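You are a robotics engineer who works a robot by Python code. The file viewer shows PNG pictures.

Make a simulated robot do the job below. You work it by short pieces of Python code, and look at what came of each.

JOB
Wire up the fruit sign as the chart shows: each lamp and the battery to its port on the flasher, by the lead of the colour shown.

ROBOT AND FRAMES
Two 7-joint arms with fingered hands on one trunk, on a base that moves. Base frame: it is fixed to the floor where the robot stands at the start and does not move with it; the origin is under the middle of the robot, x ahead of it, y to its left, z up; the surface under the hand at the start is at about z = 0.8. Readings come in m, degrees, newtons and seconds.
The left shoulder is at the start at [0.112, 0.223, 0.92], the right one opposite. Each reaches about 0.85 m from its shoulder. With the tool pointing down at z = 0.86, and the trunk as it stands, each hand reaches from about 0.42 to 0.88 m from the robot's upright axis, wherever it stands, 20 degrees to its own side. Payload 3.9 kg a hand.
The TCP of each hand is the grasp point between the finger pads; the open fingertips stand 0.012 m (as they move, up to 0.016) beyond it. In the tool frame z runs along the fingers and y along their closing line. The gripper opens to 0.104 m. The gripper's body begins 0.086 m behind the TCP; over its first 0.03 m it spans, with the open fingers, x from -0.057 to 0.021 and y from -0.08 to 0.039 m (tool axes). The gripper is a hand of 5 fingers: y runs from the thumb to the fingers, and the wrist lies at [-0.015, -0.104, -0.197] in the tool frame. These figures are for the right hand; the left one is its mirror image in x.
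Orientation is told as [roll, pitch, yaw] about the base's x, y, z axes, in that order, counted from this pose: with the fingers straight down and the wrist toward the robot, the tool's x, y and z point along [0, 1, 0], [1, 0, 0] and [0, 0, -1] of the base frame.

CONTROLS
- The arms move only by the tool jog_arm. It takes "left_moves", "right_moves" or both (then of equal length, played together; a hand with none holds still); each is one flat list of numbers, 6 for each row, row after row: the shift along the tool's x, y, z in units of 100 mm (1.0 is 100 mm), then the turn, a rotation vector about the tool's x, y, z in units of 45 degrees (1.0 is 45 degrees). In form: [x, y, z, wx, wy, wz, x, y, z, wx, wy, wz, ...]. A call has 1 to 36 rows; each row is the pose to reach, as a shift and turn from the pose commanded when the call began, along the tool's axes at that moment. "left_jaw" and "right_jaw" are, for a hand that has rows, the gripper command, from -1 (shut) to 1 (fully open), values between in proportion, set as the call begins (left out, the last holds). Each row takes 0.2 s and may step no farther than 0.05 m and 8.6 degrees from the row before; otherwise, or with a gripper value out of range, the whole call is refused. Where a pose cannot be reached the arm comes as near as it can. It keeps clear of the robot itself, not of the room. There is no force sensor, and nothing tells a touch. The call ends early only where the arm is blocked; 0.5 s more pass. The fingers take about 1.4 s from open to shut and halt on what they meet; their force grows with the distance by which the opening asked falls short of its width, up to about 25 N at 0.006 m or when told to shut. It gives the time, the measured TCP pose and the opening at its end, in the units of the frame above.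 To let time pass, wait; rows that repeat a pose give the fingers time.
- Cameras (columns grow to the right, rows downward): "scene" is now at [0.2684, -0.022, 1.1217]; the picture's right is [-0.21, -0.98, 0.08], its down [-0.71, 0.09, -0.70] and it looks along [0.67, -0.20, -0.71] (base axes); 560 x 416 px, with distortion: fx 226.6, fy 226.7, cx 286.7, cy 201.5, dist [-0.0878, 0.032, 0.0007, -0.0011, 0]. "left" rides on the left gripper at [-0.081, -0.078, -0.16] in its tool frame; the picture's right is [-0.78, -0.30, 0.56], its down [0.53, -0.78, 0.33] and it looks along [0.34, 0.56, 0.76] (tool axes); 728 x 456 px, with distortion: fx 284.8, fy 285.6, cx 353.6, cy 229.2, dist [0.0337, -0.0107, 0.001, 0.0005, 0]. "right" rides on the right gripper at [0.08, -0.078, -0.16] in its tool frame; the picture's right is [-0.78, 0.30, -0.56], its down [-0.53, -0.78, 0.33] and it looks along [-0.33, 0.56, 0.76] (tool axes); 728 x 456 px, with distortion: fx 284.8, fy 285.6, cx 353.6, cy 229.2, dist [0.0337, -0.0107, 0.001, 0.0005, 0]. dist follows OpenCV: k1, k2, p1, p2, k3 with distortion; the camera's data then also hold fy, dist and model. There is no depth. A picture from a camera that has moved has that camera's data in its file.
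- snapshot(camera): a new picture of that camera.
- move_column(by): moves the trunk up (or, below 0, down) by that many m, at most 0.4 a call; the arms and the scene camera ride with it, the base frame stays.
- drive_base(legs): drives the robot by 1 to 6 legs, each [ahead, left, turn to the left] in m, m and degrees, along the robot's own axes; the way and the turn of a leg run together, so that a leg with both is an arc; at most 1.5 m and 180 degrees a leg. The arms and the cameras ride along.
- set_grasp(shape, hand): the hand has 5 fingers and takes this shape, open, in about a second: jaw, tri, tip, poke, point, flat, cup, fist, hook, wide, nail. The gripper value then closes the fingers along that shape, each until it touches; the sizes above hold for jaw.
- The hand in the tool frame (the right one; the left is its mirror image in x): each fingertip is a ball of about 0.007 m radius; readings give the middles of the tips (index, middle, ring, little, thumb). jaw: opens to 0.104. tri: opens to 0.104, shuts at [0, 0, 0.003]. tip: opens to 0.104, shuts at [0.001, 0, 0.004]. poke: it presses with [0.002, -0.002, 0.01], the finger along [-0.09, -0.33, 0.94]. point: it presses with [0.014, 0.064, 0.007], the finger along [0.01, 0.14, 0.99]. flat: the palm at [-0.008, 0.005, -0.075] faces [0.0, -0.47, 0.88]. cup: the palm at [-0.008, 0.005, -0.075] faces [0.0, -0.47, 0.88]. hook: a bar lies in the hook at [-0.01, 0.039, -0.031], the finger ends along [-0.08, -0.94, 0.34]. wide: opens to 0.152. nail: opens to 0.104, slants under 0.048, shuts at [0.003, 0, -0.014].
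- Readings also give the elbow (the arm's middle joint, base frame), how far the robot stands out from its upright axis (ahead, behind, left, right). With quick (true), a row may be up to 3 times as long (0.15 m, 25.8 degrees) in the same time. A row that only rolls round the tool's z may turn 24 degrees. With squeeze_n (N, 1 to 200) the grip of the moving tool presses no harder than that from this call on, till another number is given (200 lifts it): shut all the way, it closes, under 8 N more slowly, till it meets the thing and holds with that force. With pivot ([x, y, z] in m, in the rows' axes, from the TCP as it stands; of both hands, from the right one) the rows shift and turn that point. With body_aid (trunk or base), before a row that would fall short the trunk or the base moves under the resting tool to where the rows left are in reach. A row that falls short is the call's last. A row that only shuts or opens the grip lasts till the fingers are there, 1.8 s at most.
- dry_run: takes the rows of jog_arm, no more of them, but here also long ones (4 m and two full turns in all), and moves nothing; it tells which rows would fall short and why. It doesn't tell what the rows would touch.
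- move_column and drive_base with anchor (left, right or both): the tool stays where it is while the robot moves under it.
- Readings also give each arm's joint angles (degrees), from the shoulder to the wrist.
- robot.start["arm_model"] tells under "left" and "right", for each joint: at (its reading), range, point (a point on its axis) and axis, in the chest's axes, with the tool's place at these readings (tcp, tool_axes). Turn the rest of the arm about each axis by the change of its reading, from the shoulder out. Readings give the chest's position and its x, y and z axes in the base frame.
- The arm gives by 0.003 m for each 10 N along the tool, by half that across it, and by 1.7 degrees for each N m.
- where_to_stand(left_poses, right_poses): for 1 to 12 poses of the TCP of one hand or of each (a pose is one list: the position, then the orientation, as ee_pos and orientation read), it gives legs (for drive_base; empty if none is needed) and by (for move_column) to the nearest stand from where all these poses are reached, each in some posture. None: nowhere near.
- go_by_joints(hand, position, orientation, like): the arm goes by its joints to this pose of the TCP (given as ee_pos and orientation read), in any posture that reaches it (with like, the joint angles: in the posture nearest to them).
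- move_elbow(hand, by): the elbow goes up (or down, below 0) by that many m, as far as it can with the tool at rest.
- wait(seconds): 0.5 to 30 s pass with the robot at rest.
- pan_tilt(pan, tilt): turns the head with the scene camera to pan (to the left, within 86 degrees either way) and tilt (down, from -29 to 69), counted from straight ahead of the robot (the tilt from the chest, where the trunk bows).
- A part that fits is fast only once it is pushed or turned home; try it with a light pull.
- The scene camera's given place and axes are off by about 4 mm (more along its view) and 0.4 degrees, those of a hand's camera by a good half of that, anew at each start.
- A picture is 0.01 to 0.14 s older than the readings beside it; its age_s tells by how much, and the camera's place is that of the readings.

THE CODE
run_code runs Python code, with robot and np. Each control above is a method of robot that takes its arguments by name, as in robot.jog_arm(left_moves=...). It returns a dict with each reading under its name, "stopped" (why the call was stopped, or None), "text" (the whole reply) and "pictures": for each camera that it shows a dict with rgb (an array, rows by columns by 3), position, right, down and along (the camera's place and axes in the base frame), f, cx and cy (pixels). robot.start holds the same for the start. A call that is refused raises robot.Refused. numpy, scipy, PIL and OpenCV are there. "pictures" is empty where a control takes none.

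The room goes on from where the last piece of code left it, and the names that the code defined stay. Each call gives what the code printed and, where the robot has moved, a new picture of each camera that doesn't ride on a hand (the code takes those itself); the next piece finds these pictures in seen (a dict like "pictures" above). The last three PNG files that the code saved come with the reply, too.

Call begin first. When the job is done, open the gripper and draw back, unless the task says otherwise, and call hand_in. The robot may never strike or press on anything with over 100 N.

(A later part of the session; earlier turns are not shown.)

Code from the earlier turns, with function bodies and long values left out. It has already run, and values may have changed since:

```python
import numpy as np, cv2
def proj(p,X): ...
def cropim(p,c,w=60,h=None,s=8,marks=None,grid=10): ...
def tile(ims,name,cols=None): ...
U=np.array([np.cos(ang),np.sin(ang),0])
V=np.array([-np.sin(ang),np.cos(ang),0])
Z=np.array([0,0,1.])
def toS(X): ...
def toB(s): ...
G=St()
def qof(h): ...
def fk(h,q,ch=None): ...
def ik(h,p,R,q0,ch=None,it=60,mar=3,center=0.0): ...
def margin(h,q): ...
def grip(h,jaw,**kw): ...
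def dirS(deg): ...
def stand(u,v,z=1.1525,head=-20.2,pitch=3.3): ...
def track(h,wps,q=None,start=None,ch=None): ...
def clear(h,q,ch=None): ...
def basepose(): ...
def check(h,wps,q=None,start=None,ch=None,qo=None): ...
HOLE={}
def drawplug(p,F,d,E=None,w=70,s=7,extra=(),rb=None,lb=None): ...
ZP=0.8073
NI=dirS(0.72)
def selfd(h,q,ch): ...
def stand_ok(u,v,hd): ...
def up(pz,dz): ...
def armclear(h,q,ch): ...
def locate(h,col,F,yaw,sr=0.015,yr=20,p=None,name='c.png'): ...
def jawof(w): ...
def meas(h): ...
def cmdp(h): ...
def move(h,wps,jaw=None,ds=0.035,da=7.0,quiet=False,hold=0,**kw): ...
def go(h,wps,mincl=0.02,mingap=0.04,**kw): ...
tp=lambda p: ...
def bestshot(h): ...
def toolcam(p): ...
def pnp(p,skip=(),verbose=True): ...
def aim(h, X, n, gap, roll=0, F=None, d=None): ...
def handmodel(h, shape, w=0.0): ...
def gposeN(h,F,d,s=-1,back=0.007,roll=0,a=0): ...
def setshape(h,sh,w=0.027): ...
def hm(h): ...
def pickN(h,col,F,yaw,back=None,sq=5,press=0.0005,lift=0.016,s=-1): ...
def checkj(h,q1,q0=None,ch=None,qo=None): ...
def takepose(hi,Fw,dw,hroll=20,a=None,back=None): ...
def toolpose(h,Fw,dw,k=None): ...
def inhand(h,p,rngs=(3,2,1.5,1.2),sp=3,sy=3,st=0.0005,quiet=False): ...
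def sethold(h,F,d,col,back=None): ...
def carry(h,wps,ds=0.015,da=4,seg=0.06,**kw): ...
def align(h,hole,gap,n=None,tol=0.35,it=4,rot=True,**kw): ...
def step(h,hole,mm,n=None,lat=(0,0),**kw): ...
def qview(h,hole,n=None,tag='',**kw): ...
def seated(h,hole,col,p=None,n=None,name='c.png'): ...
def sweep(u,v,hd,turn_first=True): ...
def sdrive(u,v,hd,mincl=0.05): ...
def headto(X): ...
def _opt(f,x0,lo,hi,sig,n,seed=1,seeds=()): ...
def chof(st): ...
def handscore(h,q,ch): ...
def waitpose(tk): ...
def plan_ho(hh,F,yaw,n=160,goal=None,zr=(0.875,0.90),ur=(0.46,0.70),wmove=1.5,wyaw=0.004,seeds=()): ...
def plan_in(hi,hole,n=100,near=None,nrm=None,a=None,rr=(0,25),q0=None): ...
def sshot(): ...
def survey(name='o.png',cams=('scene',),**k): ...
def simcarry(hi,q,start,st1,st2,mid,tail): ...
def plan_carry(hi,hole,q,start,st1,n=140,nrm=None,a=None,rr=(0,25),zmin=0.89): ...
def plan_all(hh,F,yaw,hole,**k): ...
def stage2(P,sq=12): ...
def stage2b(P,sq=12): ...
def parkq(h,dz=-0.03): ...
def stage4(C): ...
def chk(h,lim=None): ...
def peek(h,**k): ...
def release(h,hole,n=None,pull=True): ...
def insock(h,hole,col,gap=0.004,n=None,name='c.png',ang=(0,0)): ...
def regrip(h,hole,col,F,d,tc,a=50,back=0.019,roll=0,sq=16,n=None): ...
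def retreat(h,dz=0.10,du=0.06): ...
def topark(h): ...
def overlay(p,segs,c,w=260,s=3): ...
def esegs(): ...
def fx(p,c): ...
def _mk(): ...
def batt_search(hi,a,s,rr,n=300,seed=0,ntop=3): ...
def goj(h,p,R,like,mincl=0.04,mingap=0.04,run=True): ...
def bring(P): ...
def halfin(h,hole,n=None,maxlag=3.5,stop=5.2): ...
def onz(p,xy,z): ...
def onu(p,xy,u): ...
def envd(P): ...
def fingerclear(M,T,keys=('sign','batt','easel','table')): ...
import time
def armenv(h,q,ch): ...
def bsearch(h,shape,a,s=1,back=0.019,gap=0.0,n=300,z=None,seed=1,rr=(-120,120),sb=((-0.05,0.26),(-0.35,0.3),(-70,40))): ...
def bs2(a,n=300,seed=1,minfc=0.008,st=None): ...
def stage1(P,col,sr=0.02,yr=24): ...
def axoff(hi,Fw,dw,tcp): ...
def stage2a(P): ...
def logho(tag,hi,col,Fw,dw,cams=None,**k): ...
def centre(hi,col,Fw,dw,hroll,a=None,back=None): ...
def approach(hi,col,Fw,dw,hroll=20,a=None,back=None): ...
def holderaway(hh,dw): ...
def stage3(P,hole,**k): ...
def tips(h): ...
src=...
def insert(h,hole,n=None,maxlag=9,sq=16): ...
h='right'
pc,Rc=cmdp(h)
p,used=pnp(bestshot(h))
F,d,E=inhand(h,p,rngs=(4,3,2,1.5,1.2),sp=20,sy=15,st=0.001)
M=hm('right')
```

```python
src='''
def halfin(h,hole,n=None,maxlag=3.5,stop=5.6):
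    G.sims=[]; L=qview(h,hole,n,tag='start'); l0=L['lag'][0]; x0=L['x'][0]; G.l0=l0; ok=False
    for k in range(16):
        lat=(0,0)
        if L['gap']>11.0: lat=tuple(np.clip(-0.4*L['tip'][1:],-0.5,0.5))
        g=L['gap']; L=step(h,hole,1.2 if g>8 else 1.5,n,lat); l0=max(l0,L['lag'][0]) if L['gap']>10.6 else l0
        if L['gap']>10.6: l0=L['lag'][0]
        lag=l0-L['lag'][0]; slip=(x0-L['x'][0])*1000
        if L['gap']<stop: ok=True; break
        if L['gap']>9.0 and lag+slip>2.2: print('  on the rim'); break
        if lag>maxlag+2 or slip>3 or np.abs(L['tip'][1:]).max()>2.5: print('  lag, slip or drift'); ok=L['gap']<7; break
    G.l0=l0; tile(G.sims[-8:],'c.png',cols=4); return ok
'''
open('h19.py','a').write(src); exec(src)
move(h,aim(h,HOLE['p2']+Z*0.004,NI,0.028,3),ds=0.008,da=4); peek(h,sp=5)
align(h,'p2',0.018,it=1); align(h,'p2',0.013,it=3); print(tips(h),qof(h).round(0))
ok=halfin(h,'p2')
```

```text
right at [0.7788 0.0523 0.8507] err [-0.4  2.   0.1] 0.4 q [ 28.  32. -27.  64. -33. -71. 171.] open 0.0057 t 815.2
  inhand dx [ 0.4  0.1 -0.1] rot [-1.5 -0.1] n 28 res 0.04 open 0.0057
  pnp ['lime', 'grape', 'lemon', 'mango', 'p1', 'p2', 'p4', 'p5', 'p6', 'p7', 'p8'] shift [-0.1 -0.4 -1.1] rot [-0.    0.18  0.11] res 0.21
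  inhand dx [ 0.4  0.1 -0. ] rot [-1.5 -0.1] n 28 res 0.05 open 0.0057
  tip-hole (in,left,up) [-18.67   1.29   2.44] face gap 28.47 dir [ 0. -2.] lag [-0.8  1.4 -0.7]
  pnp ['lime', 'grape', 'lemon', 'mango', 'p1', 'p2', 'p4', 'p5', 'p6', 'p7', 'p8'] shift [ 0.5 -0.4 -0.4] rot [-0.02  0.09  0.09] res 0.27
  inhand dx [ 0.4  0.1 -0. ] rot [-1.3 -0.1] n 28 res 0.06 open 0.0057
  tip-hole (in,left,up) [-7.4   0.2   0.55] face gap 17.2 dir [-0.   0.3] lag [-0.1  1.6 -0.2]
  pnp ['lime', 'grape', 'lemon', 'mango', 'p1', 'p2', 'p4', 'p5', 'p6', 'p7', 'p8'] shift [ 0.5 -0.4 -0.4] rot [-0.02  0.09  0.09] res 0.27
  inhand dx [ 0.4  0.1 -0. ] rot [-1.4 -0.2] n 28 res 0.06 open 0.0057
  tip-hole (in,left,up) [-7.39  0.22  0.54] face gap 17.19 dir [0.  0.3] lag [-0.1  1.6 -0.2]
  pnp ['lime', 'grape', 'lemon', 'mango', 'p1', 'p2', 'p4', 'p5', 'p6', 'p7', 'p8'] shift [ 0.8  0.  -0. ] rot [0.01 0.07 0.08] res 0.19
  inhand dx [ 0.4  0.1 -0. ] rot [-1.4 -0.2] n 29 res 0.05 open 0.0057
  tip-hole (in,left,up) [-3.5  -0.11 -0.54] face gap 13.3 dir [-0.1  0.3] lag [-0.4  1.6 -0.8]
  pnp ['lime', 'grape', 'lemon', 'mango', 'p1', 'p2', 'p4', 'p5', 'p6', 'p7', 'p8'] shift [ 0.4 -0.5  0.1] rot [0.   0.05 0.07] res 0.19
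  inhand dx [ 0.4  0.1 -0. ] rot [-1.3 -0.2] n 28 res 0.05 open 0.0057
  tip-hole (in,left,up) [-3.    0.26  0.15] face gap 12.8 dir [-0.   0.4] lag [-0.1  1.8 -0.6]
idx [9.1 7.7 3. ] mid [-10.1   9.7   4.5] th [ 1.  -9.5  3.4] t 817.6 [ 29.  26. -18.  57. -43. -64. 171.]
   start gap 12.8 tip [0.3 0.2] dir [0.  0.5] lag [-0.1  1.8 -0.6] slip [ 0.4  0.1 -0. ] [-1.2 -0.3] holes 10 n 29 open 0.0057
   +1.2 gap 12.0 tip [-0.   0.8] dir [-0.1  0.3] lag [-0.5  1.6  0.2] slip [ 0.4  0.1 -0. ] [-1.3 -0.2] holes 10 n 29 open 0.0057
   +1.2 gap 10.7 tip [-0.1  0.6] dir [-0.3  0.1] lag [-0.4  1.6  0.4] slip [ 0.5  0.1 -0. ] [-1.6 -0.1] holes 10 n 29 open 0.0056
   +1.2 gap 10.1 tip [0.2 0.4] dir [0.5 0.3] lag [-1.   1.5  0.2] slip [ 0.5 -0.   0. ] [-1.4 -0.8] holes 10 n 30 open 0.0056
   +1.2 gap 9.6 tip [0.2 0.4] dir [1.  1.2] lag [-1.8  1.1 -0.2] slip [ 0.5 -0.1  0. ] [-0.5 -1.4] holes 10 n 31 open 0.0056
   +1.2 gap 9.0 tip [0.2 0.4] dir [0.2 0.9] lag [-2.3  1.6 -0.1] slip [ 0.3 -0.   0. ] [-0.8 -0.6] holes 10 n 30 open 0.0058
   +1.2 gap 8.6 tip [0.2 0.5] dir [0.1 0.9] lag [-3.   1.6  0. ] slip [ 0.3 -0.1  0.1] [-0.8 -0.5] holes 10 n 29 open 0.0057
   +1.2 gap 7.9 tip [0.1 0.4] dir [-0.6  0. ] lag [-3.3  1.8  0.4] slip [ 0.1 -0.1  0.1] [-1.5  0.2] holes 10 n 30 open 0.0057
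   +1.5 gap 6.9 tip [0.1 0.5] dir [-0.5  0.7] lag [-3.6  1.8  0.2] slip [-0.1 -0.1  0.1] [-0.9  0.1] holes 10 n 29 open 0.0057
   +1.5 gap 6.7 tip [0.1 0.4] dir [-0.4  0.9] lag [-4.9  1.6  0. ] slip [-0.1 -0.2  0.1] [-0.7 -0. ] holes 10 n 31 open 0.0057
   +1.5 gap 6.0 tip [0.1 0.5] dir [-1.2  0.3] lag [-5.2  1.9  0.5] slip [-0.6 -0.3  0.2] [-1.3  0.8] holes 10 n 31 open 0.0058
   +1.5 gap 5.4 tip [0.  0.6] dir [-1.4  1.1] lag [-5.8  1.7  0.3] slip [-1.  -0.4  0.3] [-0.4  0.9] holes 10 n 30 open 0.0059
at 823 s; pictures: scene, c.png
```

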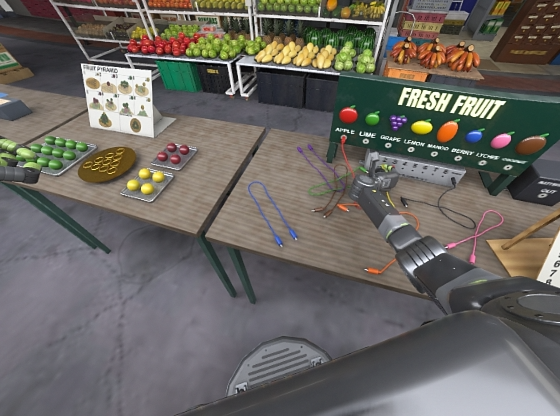

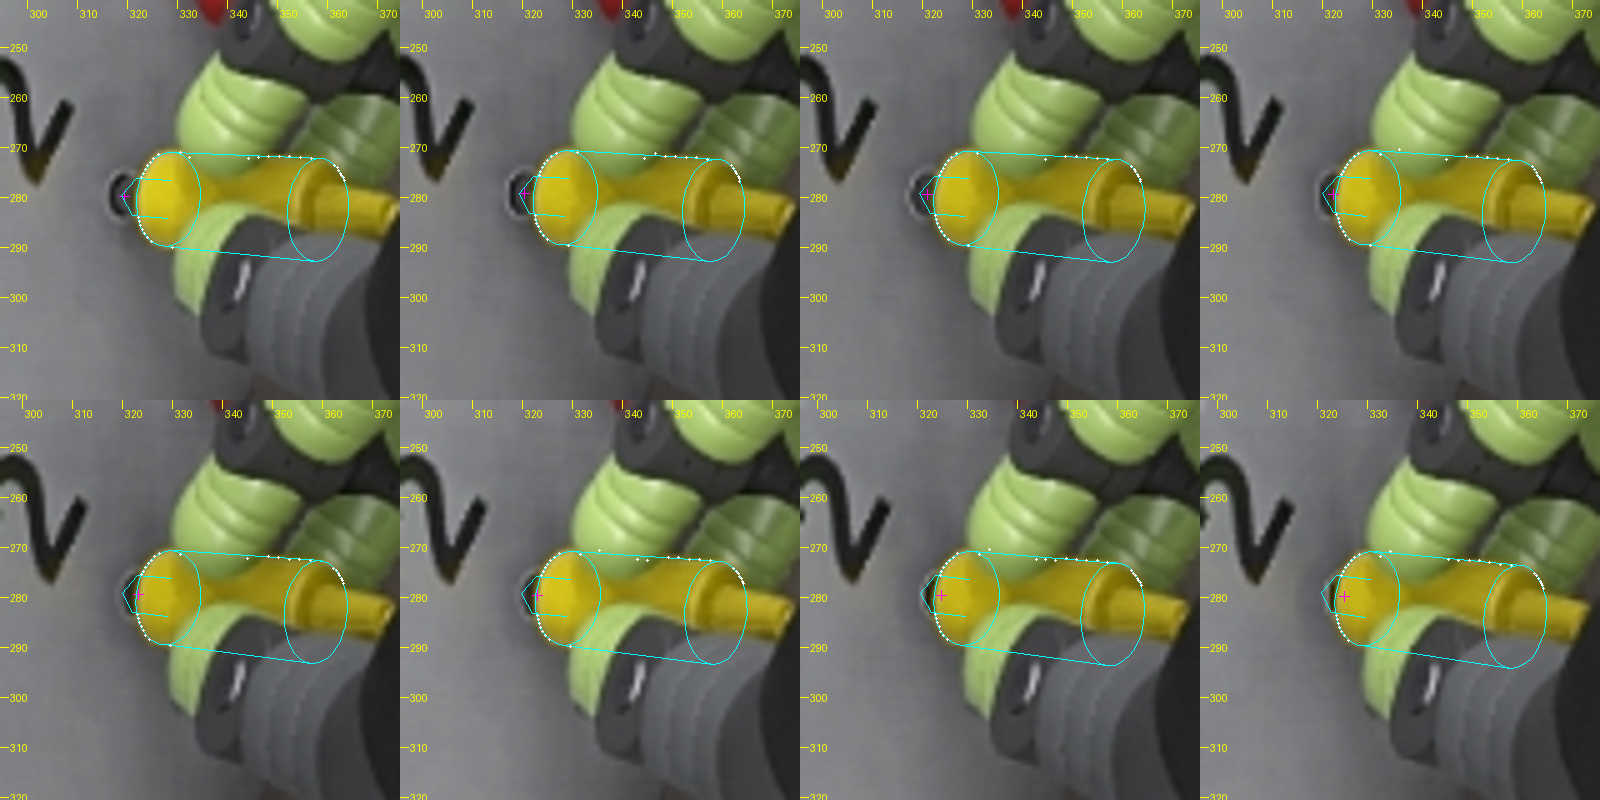

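```python
src='''
def finish(h,hole,col,roll=0,a=47,n=None):
    L=G.last; step(h,hole,-max(0,G.l0-L['lag'][0]-1.0),n); grip(h,jawof(0.026))
    F,d,tc,g=insock(h,hole,col,gap=L['gap']/1000,n=n,name=None)
    if g>8.5: raise Exception('plug came out')
    regrip(h,hole,col,F,d,tc,a=a,roll=roll,n=n)
    if not insert(h,hole,n): raise Exception('not home')
    release(h,hole,n)
'''
open('h19.py','a').write(src); exec(src)
finish(h,'p2','yellow',roll=3)
```

```text
-4.3 gap 5.4 tip [0.1 0.7] dir [-1.9  1. ] lag [-1.9  2.   0.4] slip [-0.5 -0.4  0.2] [-0.7  1.7] holes 10 n 32 open 0.0058
  in socket p2 gap 5.0 tilt(left,up) [0.7 2. ] off [0.  0.2] n 56 res 0.13 holes 10
  regrip err [-2.5 -3.9 -0.6] 20.9
  in socket p2 gap 5.4 tilt(left,up) [-1.2 -2.6] off [-0.1  0.2] n 56 res 0.1 holes 8
  regrip err [-0.8  0.4  2.9] 5.2
  in socket p2 gap 5.1 tilt(left,up) [-0.9 -1.7] off [-0.   0.1] n 56 res 0.11 holes 6
  regrip err [-0.2  1.9 -1. ] 1.0
  in socket p2 gap 5.3 tilt(left,up) [-1.5 -2.9] off [-0.1  0.1] n 56 res 0.14 holes 6
  in socket p2 gap 4.6 tilt(left,up) [-0.4  2.4] off [ 0.1 -0.1] n 38 res 0.1 holes 6
  in socket p2 gap 4.7 tilt(left,up) [-1.5  1. ] off [ 0.1 -0. ] n 36 res 0.06 holes 5
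  in socket p2 gap 4.6 tilt(left,up) [-1.   1.7] off [ 0.1 -0. ] n 36 res 0.08 holes 5
  a 41 open 0.0068 [[0.0091, 0.0069, 0.0035], [-0.0096, 0.0088, 0.0043]] [0.0002, -0.0129, 0.0028]
   start gap 4.6 tip [0.3 0.2] dir [-0.6  1.9] lag [-0.2  2.7 -0.2] slip [-0.  0.  0.] [ 0.2 -0.4] holes 5 n 38 open 0.0068
   +1.5 gap 4.6 tip [0.2 0.1] dir [0.4 0.9] lag [-1.5  2.1  0.1] slip [-0.3 -0.  -0.1] [-0.7 -1.4] holes 5 n 35 open 0.0072
   +1.5 gap 4.8 tip [0.6 0.9] dir [1.3 1.5] lag [-2.5  2.   0.9] slip [-1.  -0.2  0.2] [-0.2 -2.3] holes 5 n 37 open 0.0057
   +1.5 gap 4.8 tip [0.4 0.3] dir [1.9 0.4] lag [-3.5  1.3  0.7] slip [-1.4 -0.3  0.1] [-1.3 -2.8] holes 5 n 37 open 0.0054
   +1.5 gap 4.7 tip [0.3 0.1] dir [2.3 0.7] lag [-4.8  1.1  0.5] slip [-1.5 -0.3  0.1] [-1.  -3.2] holes 5 n 36 open 0.0054
   +1.5 gap 4.5 tip [0.3 0.6] dir [3.1 0.4] lag [-5.5  0.8  1.1] slip [-2.2 -0.3  0.2] [-1.2 -4.1] holes 5 n 36 open 0.0054
   +1.5 gap 2.4 tip [0.7 1.5] dir [2.8 1.3] lag [-4.6  1.2  1.7] slip [-2.5 -0.3  0.3] [-0.3 -3.9] holes 5 n 37 open 0.0054
   +1.5 gap 0.3 tip [0.6 1.1] dir [1.5 1.1] lag [-4.4  1.9  1.3] slip [-2.1 -0.2  0.2] [-0.5 -2.5] holes 5 n 35 open 0.0059
   +1.5 gap 0.1 tip [0.8 1.2] dir [1.7 1.1] lag [-5.4  2.   1.5] slip [-2.4 -0.2  0.2] [-0.5 -2.7] holes 5 n 35 open 0.0058
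  home
   -5.7 gap 0.1 tip [0.8 1.4] dir [1.6 2.1] lag [-0.3  2.1  1.2] slip [-1.7 -0.   0.2] [ 0.2 -2.6] holes 5 n 35 open 0.0058
   -2.0 gap 0.0 tip [0.6 1.1] dir [1.6 2. ] lag [0.8 1.9 0.8] slip [-0.8 -0.   0.2] [ 0.1 -2.5] holes 5 n 36 open 0.0059
  light pull: gap 0.1 -> 0.0
   +1.5 gap 0.0 tip [0.6 1.4] dir [1.4 2.6] lag [-0.6  1.8  0.9] slip [-0.9 -0.2  0.2] [ 0.7 -2.3] holes 5 n 37 open 0.0065
  seated? p2 yellow gap 0.0 n 56 res 0.09 holes 8
at 846 s; pictures: scene, c.png, s.png
```

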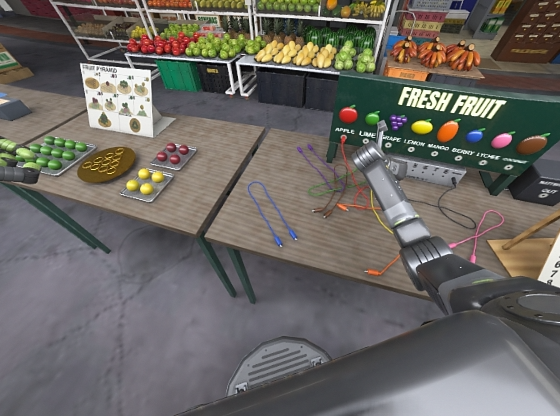

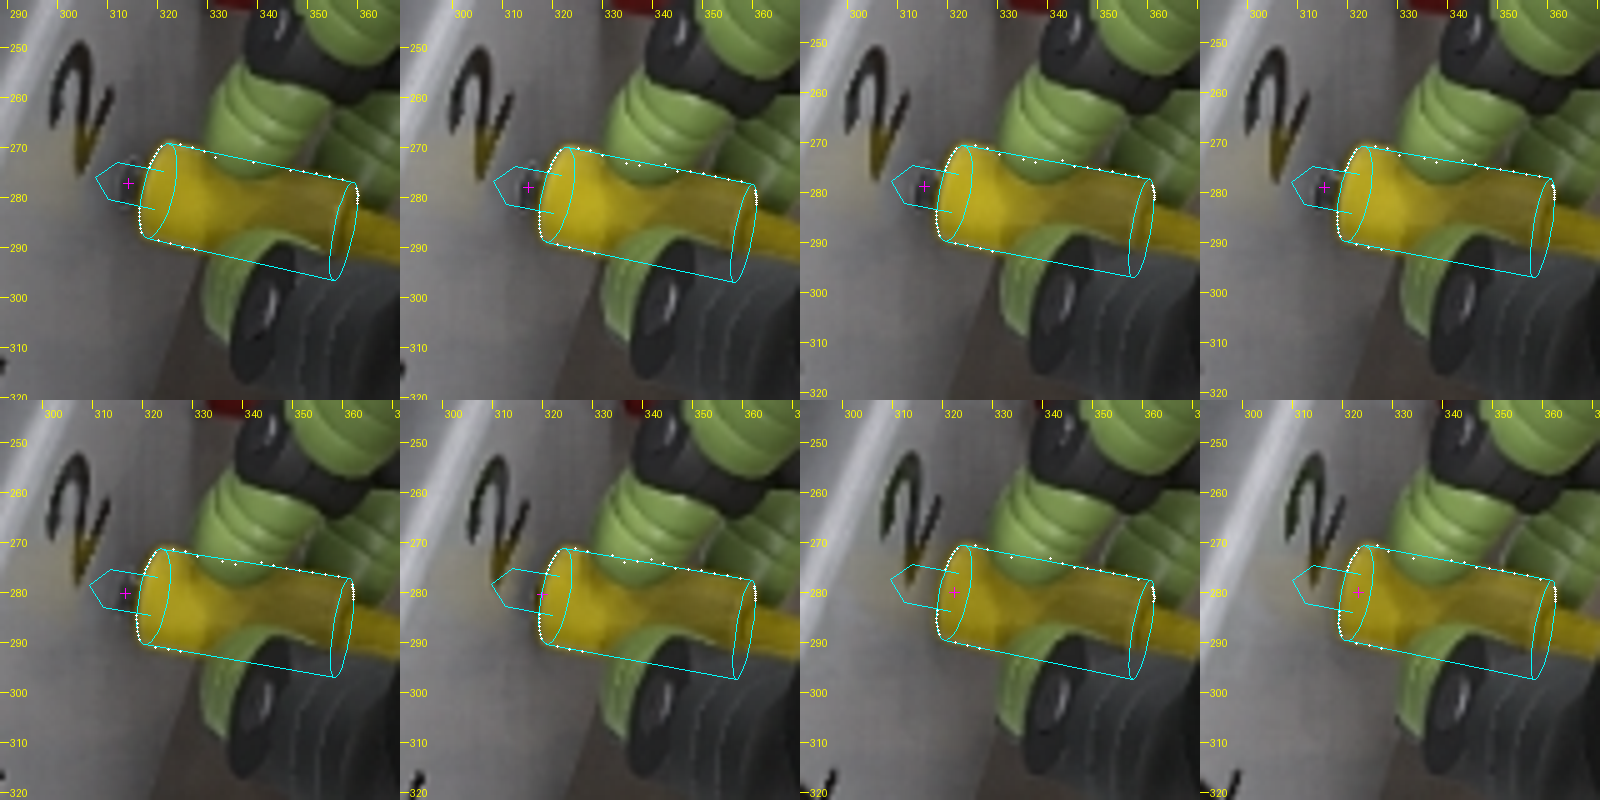

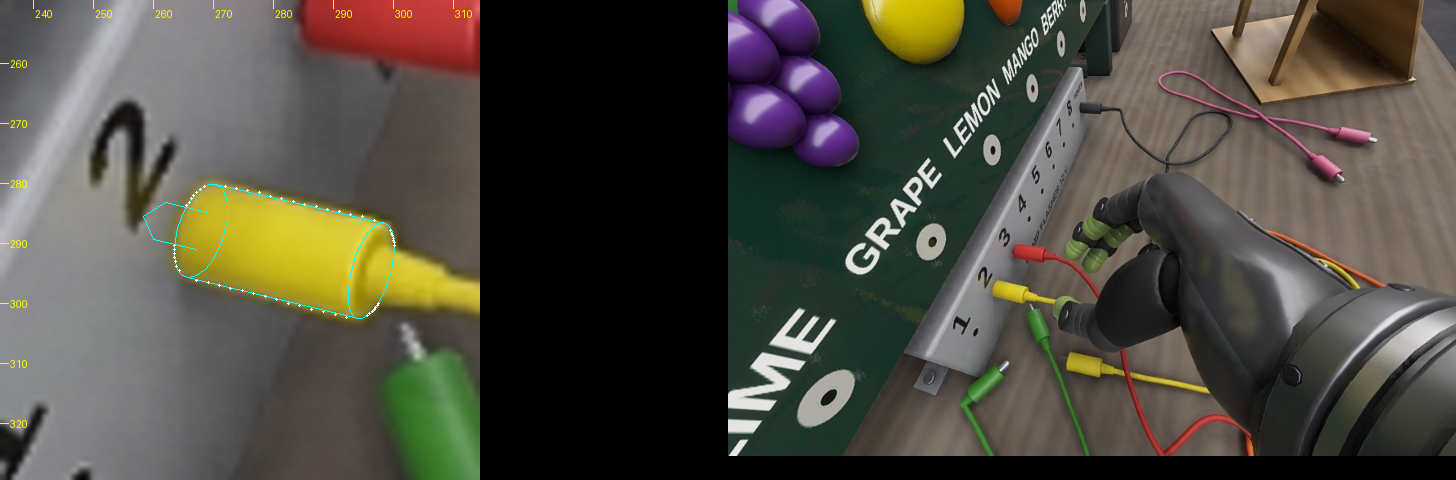

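```python
src='''
def retreat(h,dz=0.10,du=0.06):
    pc,Rc=cmdp(h); s=toS(pc); best=None
    for dv in (0,0.04,0.08,0.12,-0.04):
        for d2 in (0.02,0.0):
            W=[(pc-U*du*0.7+Z*0.02+V*dv*0.4,Rc),(toB([s[0]-du-d2,s[1]+dv,max(s[2]+dz,1.04)]),Rc)]; c=check(h,W)
            sc=min(c['cl'][0],0.05)+min(clear(h,c['q'])[0],0.07)-(c['err']>0.003)-0.02*abs(dv)+0.01*d2
            if best is None or sc>best[0]: best=(sc,W)
    go(h,best[1],quiet=True)
def after(h,st=(0.06,0.12,0),T=(0.62,0,0.8),**k):
    retreat(h)
    if st is not None: sdrive(*st)
    topark(h); headto(toB(T)); survey(**k)
'''
open('h19.py','a').write(src); exec(src)
after('right',st=(0.1,0.05,0))
```

```text
sweep (-0.02, 'right tip')
Traceback (most recent call last):
  File "code130", line 16, in <module>
    after('right',st=(0.1,0.05,0))
    ~~~~~^^^^^^^^^^^^^^^^^^^^^^^^^
Exception: drive unsafe [((-0.02, 'right tip'), True), ((-0.033, 'right palm-easel'), False)]
at 849 s; pictures: scene
```

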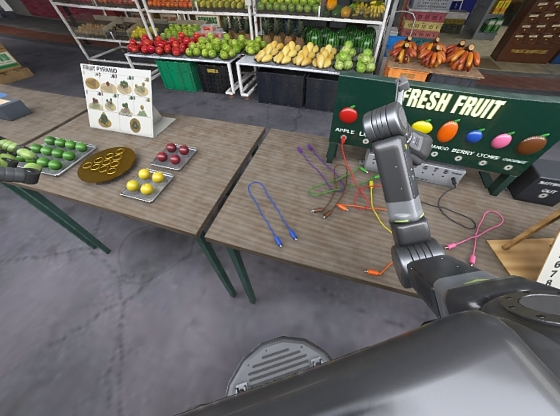

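```python
src='''
def after(h,st=(0.06,0.12,0),T=(0.62,0,0.8),ret=True,**k):
    if ret: retreat(h)
    topark(h)
    if st is not None: sdrive(*st)
    headto(toB(T)); survey(**k)
'''
open('h19.py','a').write(src); exec(src)
after('right',st=(0.14,0.0,0),ret=False)
```

```text
goj right [ 67.  80. -36. 130.  75. -74.  95.] 0.0 {'cl': (0.113, 'elbow-table'), 'tip': 0.085, 'gap': 0.461, 'self': np.float64(0.129)}
right gbj [0.495  0.1996 1.211 ] [ 65.  79. -32. 131.  74. -75.  95.] t 851.6
  sweep (0.108, 'right tip')
base [ 0.144 -0.003 -0.3  ] t 855.5
at 857 s; pictures: scene, o.png
```

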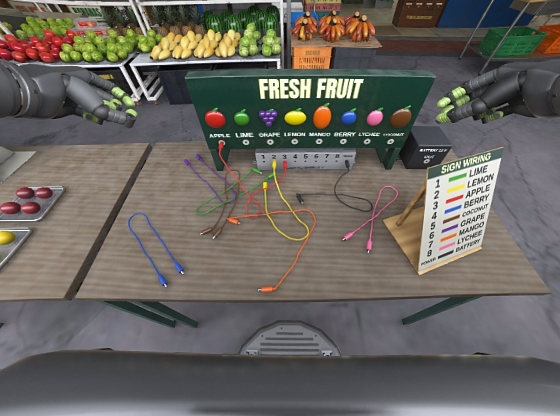

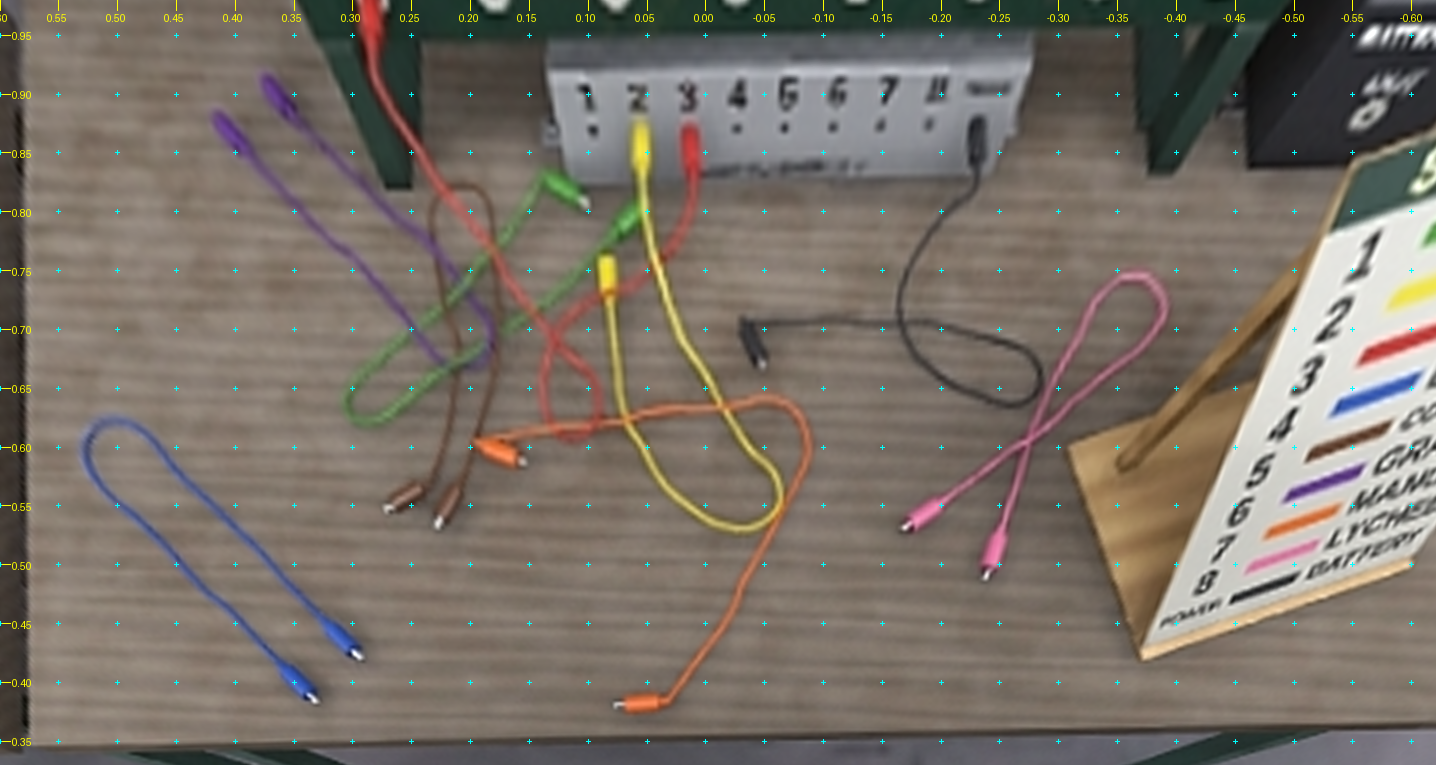

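```python
Fb=toB([0.672,-0.047,ZP]); yb=-160
def picksearch(h,F,yaw,s,back,n=200,q0s=None,seed=1):
    T=gposeN(h,F,dirS(yaw),s,back); z=G.r['chest position'][2]
    def f(x):
        if not stand_ok(*x[:3]): return None
        ch=stand(x[0],x[1],z,x[2]-20.2); q,e=ik(h,*T,np.array([60,x[3],x[4],70,x[5],-70,x[6]]),ch,it=40,center=0.0,mar=6)
        if e>1e-3: return -1-e,None
        return min(armenv(h,q,ch)[0]/0.05,armclear(h,q,ch)/0.05,margin(h,q)/20,(q[3]-20)/20,selfd(h,q,ch)/0.04,1.2)-0.001*abs(x[2]),(q,armenv(h,q,ch),toS(fk(h,q,ch)[2][3]).round(2))
    sc,x,r=_opt(f,[0.15,0,0,30,-70,40,80],[-0.05,-0.35,-50,0,-120,-120,-120],[0.26,0.4,50,100,30,150,150],[0.02,0.04,6,10,15,20,20],n,seed=seed)
    print(h,'s',s,'yaw',yaw,'score',round(sc,2),'stand',x[:3].round(2),r and (r[0].round(0),*r[1:])); return sc,x,r
for h,s in (('right',1),('right',-1),('left',1),('left',-1)): picksearch(h,Fb,yb,s,0.02 if s==1 else 0.0065)
```

```text
right s 1 yaw -160 score 0.26 stand [0.15 0.   0.  ] (array([ 68.,   6., -76.,  30., 106., -74., -96.]), (0.013, 'wrist-sign'), array([ 0.47, -0.24,  1.08]))
right s -1 yaw -160 score 1.2 stand [0.17 0.13 0.01] (array([  80.,   19., -113.,   80.,   56.,  -89.,  142.]), (0.06, 'cam-sign'), array([ 0.5 , -0.18,  1.14]))
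left s 1 yaw -160 score 1.2 stand [0.15 0.   0.  ] (array([ 67.,  12., -87.,  59.,  88., -41., -31.]), (0.074, 'palm-sign'), array([0.47, 0.27, 1.08]))
left s -1 yaw -160 score 0.24 stand [ 0.09 -0.35  0.03] (array([ 59.,  -2.,  -2.,  26., -34., -97., 113.]), (0.012, 'cam-sign'), array([ 0.4 , -0.14,  1.05]))
at 857 s; pictures: none, as the robot has not moved
```

```python
src='''
MN={h:handmodel(h,'nail',0.0) for h in ('left','right')}
MN={h:(M[0][::3],M[1][::3]) for h,M in MN.items()}
def pscore(h,q,ch,lim=0.06):
    p,R,_,_=fk(h,q,ch); fc=fingerclear(MN[h],(p,R),('easel',))[0]
    return min(armenv(h,q,ch)[0]/lim,fc/lim,margin(h,q)/15,(q[3]-20)/20,selfd(h,q,ch)/0.04,armclear(h,q,ch)/0.04)
def simroute(h,q,legs,start,st):
    # legs: ('go',pose) or ('drive',stand)
    sc=9; QQ=[]; p=start; st=np.array(st,float)
    for kind,x in legs:
        if kind=='go':
            ch=chof(st); Q,w,mm=track(h,[x],q,p,ch)
            if w>0.002: return -0.5-w+0.03*len(QQ),QQ
            s=min(pscore(h,k,ch) for k in Q[1::2]+[Q[-1]]); q=Q[-1]; p=x
        else:
            b=np.array(x,float); s=9
            for t in np.linspace(0,1,7)[1:]:
                ch=chof(st+(b-st)*t); q,e=ik(h,*p,q,ch,it=20,mar=0)
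                if e>0.002: return -0.5-e+0.03*len(QQ),QQ
                s=min(s,pscore(h,q,ch))
            st=b
        sc=min(sc,s); QQ.append((q,round(s,2),armenv(h,q,ch),toS(fk(h,q,ch)[2][3]).round(2)))
    return sc,QQ
BB=0.0225
def broute(x,F,yaw):
    g=lambda F_,y,r:gposeN('right',F_,dirS(y),1,BB,r); pk=g(F,yaw,0); X=HOLE['batt']
    return pk,[('go',up(pk,0.06)),('go',g(toB(x[6:9]),x[9],x[10])),('drive',x[3:6]),('go',g(toB(x[11:14]),x[14],x[15])),('go',gposeN('right',X-NI*0.05+Z*0.09,NI,1,BB,x[16])),('go',gposeN('right',X-NI*0.05,NI,1,BB,x[16])),('go',gposeN('right',X,NI,1,BB,x[16]))]
def plan_batt(F,yaw,n=250,x0=None,seed=1):
    def f(x):
        if not stand_ok(*x[:3]) or not stand_ok(*x[3:6]): return None
        pk,legs=broute(x,F,yaw); ch=chof(x[:3]); q,e=ik('right',*pk,np.array([60,x[17],x[18],70,50,-70,20]),ch,it=40,center=0.0,mar=6)
        if e>1e-3: return -2-e,None
        s,QQ=simroute('right',q,legs,pk,x[:3]); return min(s,pscore('right',q,ch),1.15)-0.5*max(0,x[8]-1.0)-0.5*max(0,x[13]-1.0),(q,QQ)
    x0=[0.15,0.0,15,0.22,-0.31,10,0.68,-0.12,1.03,80,0,0.75,-0.45,1.07,30,30,60,40,-90] if x0 is None else x0
    lo=[0,-0.3,-30,0.1,-0.36,-20,0.58,-0.3,0.92,20,-20,0.68,-0.56,0.95,-20,0,50,0,-130]; hi_=[0.26,0.3,45,0.26,-0.2,40,0.73,0.0,1.15,140,50,0.80,-0.3,1.16,100,70,68,100,0]
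    sig=[0.02,0.04,6,0.015,0.015,6,0.02,0.03,0.02,10,8,0.015,0.025,0.02,8,8,3,10,12]
    rs=np.random.RandomState(seed); x=np.array(x0,float); best=f(x)
    for k in range(n):
        y=np.clip(x+np.array(sig)*rs.randn(len(x))*(rs.rand(len(x))<0.35)*rs.choice([0.5,1,2]),lo,hi_); r=f(y)
        if r is not None and r[0]>=best[0]: x,best=y,r
    print('score',round(best[0],2),x.round(2).tolist()); print('   ',best[1][0].round(0))
    for a in best[1][1]: print('   ',a[0].round(0),*a[1:])
    return x,best
'''
open('h19.py','a').write(src); exec(src)
t=time.time(); xb,bb=plan_batt(toB([0.66,-0.03,ZP]),130,n=300); print(time.time()-t)
```

```text
score 0.79 [0.14, 0.17, 11.31, 0.2, -0.26, 18.22, 0.66, -0.17, 1.0, 90.72, 13.04, 0.76, -0.52, 1.03, 30.4, 37.03, 56.23, 91.59, -97.36]
    [ 66.  63. -96.  91.  71. -24.   8.]
    [ 72.  68. -94.  98.  74. -31.   7.] 0.98 (0.059, 'fore-easel') [ 0.39 -0.31  1.17]
    [ 87.  82. -86. 101.  76. -67.  32.] 1.02 (0.079, 'flange-easel') [ 0.33 -0.35  1.21]
    [ 88.  31. -88. 109.  62. -93.  95.] 0.9 (0.054, 'elbow-easel') [ 0.61 -0.52  1.2 ]
    [ 86.  74. -78.  93.  88. -95.  96.] 0.8 (0.058, 'palm-easel') [ 0.49 -0.72  1.21]
    [ 72.  77. -81.  85. 105. -70. 111.] 0.97 (0.064, 'flange-easel') [ 0.47 -0.73  1.19]
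    [ 63.  71. -84.  78. 106. -59. 105.] 0.8 (0.049, 'fore-easel') [ 0.49 -0.72  1.16]
    [ 66.  63. -83.  62. 108. -64.  98.] 0.83 (0.05, 'fore-easel') [ 0.52 -0.68  1.14]
29.88094449043274
at 857 s; pictures: none, as the robot has not moved
```

```python
src='''
def turnlegs(h,s,back,F0,y0,F1,y1,lift=0.03):
    g=lambda F,y:gposeN(h,F,dirS(y),s,back); pk=g(F0,y0); n=max(1,int(abs(y1-y0)/45+0.99)); T0=F0-dirS(y0)*0.04; T1=F1-dirS(y1)*0.04
    L=[('go',up(pk,lift))]
    for t in np.linspace(0,1,n+1)[1:]:
        y=y0+(y1-y0)*t; L.append(('go',up(g(T0+(T1-T0)*t+dirS(y)*0.04,y),lift)))
    return pk,L+[('go',g(F1,y1))]
def plan_turn(h,s,back,F0,y0,F1,y1,n=120,seed=1):
    pk,L=turnlegs(h,s,back,F0,y0,F1,y1); near=basepose()
    def f(x):
        if not stand_ok(*x[:3]): return None
        ch=chof(x[:3]); q,e=ik(h,*pk,np.array([60,x[3],x[4],70,x[5],-70,x[6]]),ch,it=40,center=0.0,mar=6)
        if e>1e-3: return -2-e,None
        sc,QQ=simroute(h,q,L,pk,x[:3]); return min(sc,pscore(h,q,ch),0.9)-0.1*np.hypot(x[0]-near[0],x[1]-near[1])-0.001*abs(x[2]-near[2]),(q,QQ)
    sc,x,r=_opt(f,list(near)+[30,-70,40,40],[-0.05,-0.35,-50,0,-120,-100,-120],[0.26,0.4,50,100,30,150,150],[0.02,0.04,6,10,15,20,20],n,seed=seed)
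    print(h,s,y0,y1,'score',round(sc,2),'stand',x[:3].round(2))
    if r:
        print('   ',r[0].round(0))
        for a in r[1][-2:]: print('   ',a[0].round(0),*a[1:])
    return dict(hh=h,s=s,back=back,st=tuple(float(v) for v in x[:3]),q=r and r[0],F=F0,yaw=y0,F1=F1,y1=y1,sc=sc)
'''
open('h19.py','a').write(src); exec(src)
TT={}
for h,s,y1 in (('left',1,-235),('right',-1,-235),('left',1,50),('right',-1,40)):
    TT[h,y1]=plan_turn(h,s,0.013,Fb,-160,toB([0.70,-0.05,ZP])+dirS(y1)*0.04,y1)
```

```text
left 1 -160 -235 score -0.41 stand [ 0.17 -0.03 -5.21]
    [ 54.  25. -69.  77.  69. -50. -23.]
    [  70.    2.  -72.   30.   98.  -93. -116.] -0.4 (-0.024, 'wrist-sign') [0.52 0.16 1.09]
    [  69.   -4.  -73.   16.   97.  -92. -124.] -0.4 (-0.024, 'wrist-sign') [0.51 0.12 1.09]
right -1 -160 -235 score -0.35 stand [ 0.14 -0.01 18.84]
    [  32.   -7.  -13.   73.  -37. -108.   93.]
    [  65.  -18.   50.   29.  -65. -115.  157.] -0.33 (-0.02, 'cam-sign') [ 0.48 -0.04  1.08]
    [  68.  -12.   52.   14.  -63. -109.  165.] -0.3 (-0.003, 'wrist-sign') [ 0.5  -0.07  1.09]
left 1 -160 50 score -0.36 stand [ 0.2  -0.27  7.15]
    [ 42.  29. -39.  72.  75. -71. -60.]
    [  46.   -8.  -21.   56.  -28. -111.  104.] -0.4 (-0.024, 'cam-sign') [ 0.43 -0.07  0.99]
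    [  63.  -13.   -1.   24.  -28. -114.  141.] -0.57 (-0.032, 'cam-sign') [ 0.49 -0.08  1.07]
right -1 -160 40 score -0.33 stand [0.18 0.03 2.6 ]
    [  65.   10.  -90.   73.   40. -105.  138.]
    [ 77.  26. -99.  59. 123. -51. -72.] -0.29 (-0.012, 'fore-easel') [ 0.51 -0.31  1.13]
    [  76.    6.  -96.   24.  125.  -85. -115.] -0.75 (-0.045, 'wrist-sign') [ 0.53 -0.19  1.12]
at 857 s; pictures: none, as the robot has not moved
```

```python
for h,s,y1 in (('left',1,-195),('right',-1,-195)):
    TT[h,y1]=plan_turn(h,s,0.013,Fb,-160,toB([0.70,-0.07,ZP])+dirS(y1)*0.04,y1)
x0=xb.copy(); x0[:3]=[0.18,0.12,20]; x0[17:]=[40,-85]
xb2,bb2=plan_batt(toB([0.661,-0.06,ZP]),165,n=400,x0=x0)
```

```text
left 1 -160 -195 score 0.63 stand [ 0.15 -0.   -0.21]
    [ 62.  13. -78.  63.  77. -46. -29.]
    [ 67.   1. -74.  42.  97. -68. -75.] 0.63 (0.038, 'wrist-sign') [0.48 0.21 1.08]
    [ 65.  -2. -73.  35.  98. -67. -81.] 0.63 (0.038, 'wrist-sign') [0.47 0.19 1.07]
right -1 -160 -195 score 0.1 stand [0.15 0.01 0.02]
    [  90.  -12. -141.   55.  -89.   75.  -38.]
    [  87.  -12. -136.   40.  -74.   91.  -25.] 0.1 (0.006, 'cam-sign') [ 0.49 -0.13  1.17]
    [  82.  -14. -137.   33.  -75.   90.  -28.] 0.3 (0.018, 'cam-sign') [ 0.48 -0.12  1.14]
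score 0.72 [0.13, 0.2, -6.13, 0.21, -0.21, 18.48, 0.68, -0.23, 1.0, 92.72, 20.77, 0.74, -0.5, 1.02, 50.76, 29.26, 59.68, 82.0, -124.79]
    [ 70.  27. -87.  39. 123. -61. -87.]
    [ 76.  33. -89.  50. 122. -62. -78.] 1.05 (0.063, 'fore-easel') [ 0.38 -0.21  1.13]
    [ 100.   45. -108.   56.  102.  -66.   -0.] 0.77 (0.057, 'palm-sign') [ 0.35 -0.26  1.24]
    [ 111.   47. -114.  115.   80.  -73.   84.] 0.95 (0.057, 'palm-sign') [ 0.59 -0.56  1.28]
    [ 120.   81. -118.  101.   86.  -86.   77.] 0.73 (0.044, 'palm-easel') [ 0.47 -0.69  1.24]
    [ 104.   81. -122.   81.  120.  -65.   97.] 0.8 (0.068, 'flange-easel') [ 0.47 -0.69  1.22]
    [  90.   74. -125.   73.  131.  -52.   86.] 0.77 (0.048, 'fore-easel') [ 0.5  -0.67  1.2 ]
    [  86.   64. -123.   57.  138.  -57.   80.] 0.73 (0.044, 'fore-easel') [ 0.54 -0.64  1.19]
at 857 s; pictures: none, as the robot has not moved
```

```python
src='''
def hoverS(h,F,yaw,s,back,dz=0.05):
    p,R=gposeN(h,F,dirS(yaw),s,back); return (p+Z*dz+dirS(yaw)*(-s*0.012 if toS(F)[0]<0.72 else 0),R)
def tohover(T,col,sr=0.02,yr=24):
    h=T['hh']; b=basepose(); T['col']=col
    if np.hypot(b[0]-T['st'][0],b[1]-T['st'][1])>0.015 or abs(b[2]-T['st'][2])>1.5: sdrive(*T['st'])
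    setshape(h,'nail',0.026); hv=hoverS(h,T['F'],T['yaw'],T['s'],T['back']); pre=(hv[0]+Z*0.06-U*max(0,toS(hv[0])[0]-0.67),hv[1])
    goj(h,*pre,T['q']); go(h,hv); T['F'],T['yaw']=locate(h,col,T['F'],T['yaw'],sr,yr)
def placeN(h,F,yaw):
    H=G.held[h]; pk=gposeN(h,F,dirS(yaw),H['s'],H['back']); go(h,up(pk,0.012),ds=0.012,quiet=True,mincl=0.015)
    off=cmdp(h)[0]-meas(h)[0]; move(h,(pk[0]+off+Z*0.0003,pk[1]),ds=0.004,quiet=True)
    grip(h,jawof(0.026)); G.held.pop(h); move(h,up(cmdp(h),0.045),ds=0.012,quiet=True)
def do_turn(T,lift=0.03):
    h,col=T['hh'],T['col']; y0=T['yaw']; y0+=360*round((T.get('y0',y0)-y0)/360)
    pickN(h,col,T['F'],y0,back=T['back'],s=T['s']); pk,L=turnlegs(h,T['s'],T['back'],T['F'],y0,T['F1'],T['y1'],lift)
    go(h,[x for _,x in L[:-1]],ds=0.012,da=5,mincl=0.02); peek(h,sp=5); placeN(h,T['F1'],T['y1'])
    return locate(h,col,T['F1'],T['y1'],0.012,16)
'''
open('h19.py','a').write(src); exec(src)
T=TT['left',-195]; T['y0']=-160; T['F1']=toB([0.698,-0.052,ZP])+dirS(-195)*0.04
tohover(T,'black')
```

```text
goj left [ 69.  17. -76.  73.  80. -55. -20.] 0.0 {'cl': (0.095, 'palm-sign'), 'tip': 0.069, 'gap': 0.259, 'self': np.float64(0.162)}
left gbj [ 0.6711 -0.0378  0.9032] [ 66.  17. -72.  74.  77. -58. -20.] t 861.1
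left at [ 0.6974 -0.0415  0.8418] err [-1.  -3.6 -2. ] 0.2 q [ 63.  11. -73.  59.  80. -52. -32.] open 0.0268 t 862.0
black coarse 0.6 F [ 0.6737 -0.0417  0.8073] yaw -156.2 n 50 res 0.1
at 862 s; pictures: scene, c.png
```

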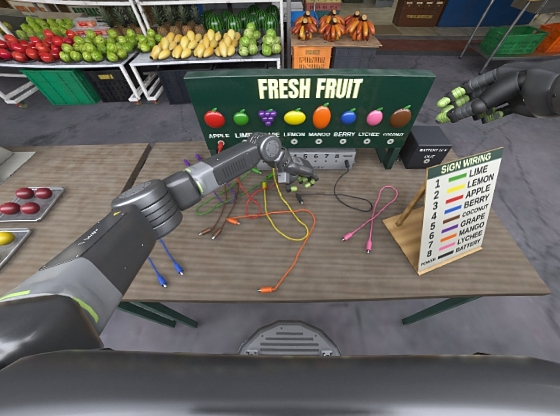

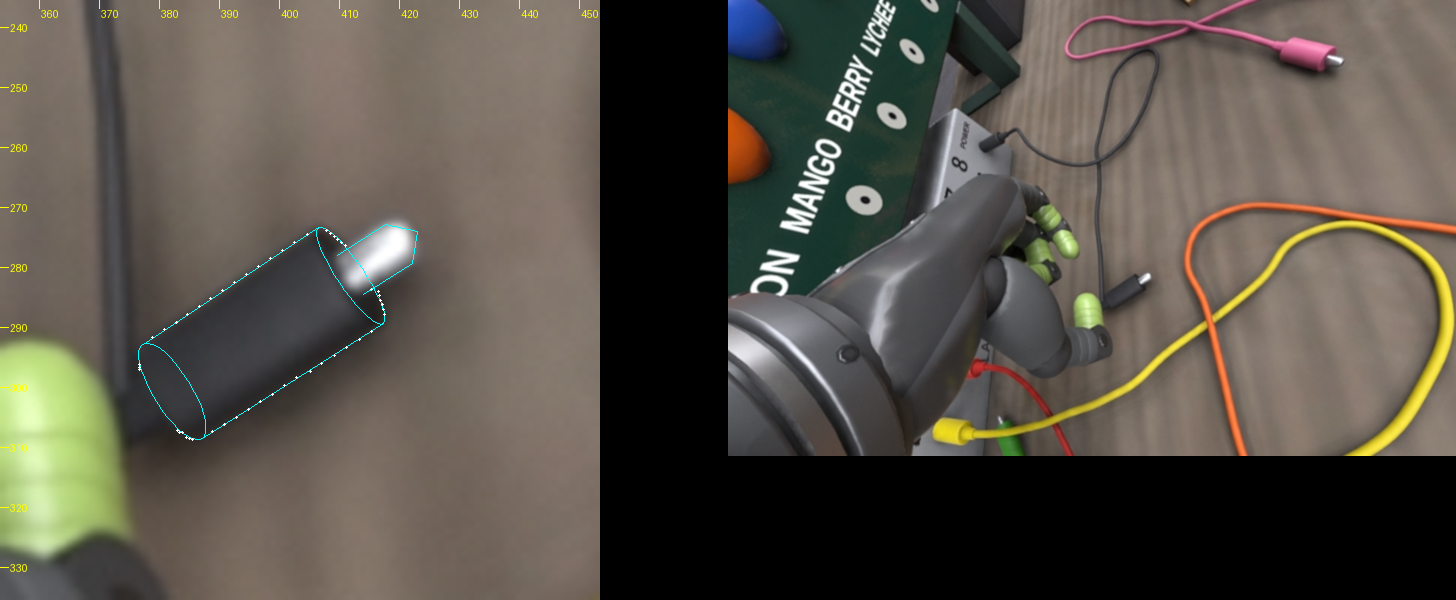

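```python
T['back']=0.007; T['F1']=toB([0.70,-0.045,ZP])+dirS(-193)*0.04; T['y1']=-193
Fb,yb=do_turn(T)
```

```text
near: F [ 0.6725 -0.0437  0.8073] -157.7 res 0.16 n 39 off [1.6 2.5 0.2]
  closed: heights 0.8 0.7 open 0.0092 back 7.2 res 0.17 n 29
  inhand dx [-0.1  0.2  0.1] rot [-1.8  1.2] n 40 res 0.12 open 0.0092
left at [ 0.6677 -0.0386  0.8236] err [-3.   0.1 -0.2] 0.2 q [ 64.   4. -69.  42.  95. -70. -77.] open 0.0092 t 870.7
  inhand dx [-0.3  0.2  0. ] rot [-4.4  1.6] n 40 res 0.08 open 0.0092
black coarse 0.55 F [ 0.6561 -0.0338  0.8073] yaw -193.1 n 38 res 0.16
at 876 s; pictures: scene, pick.png, c.png
```

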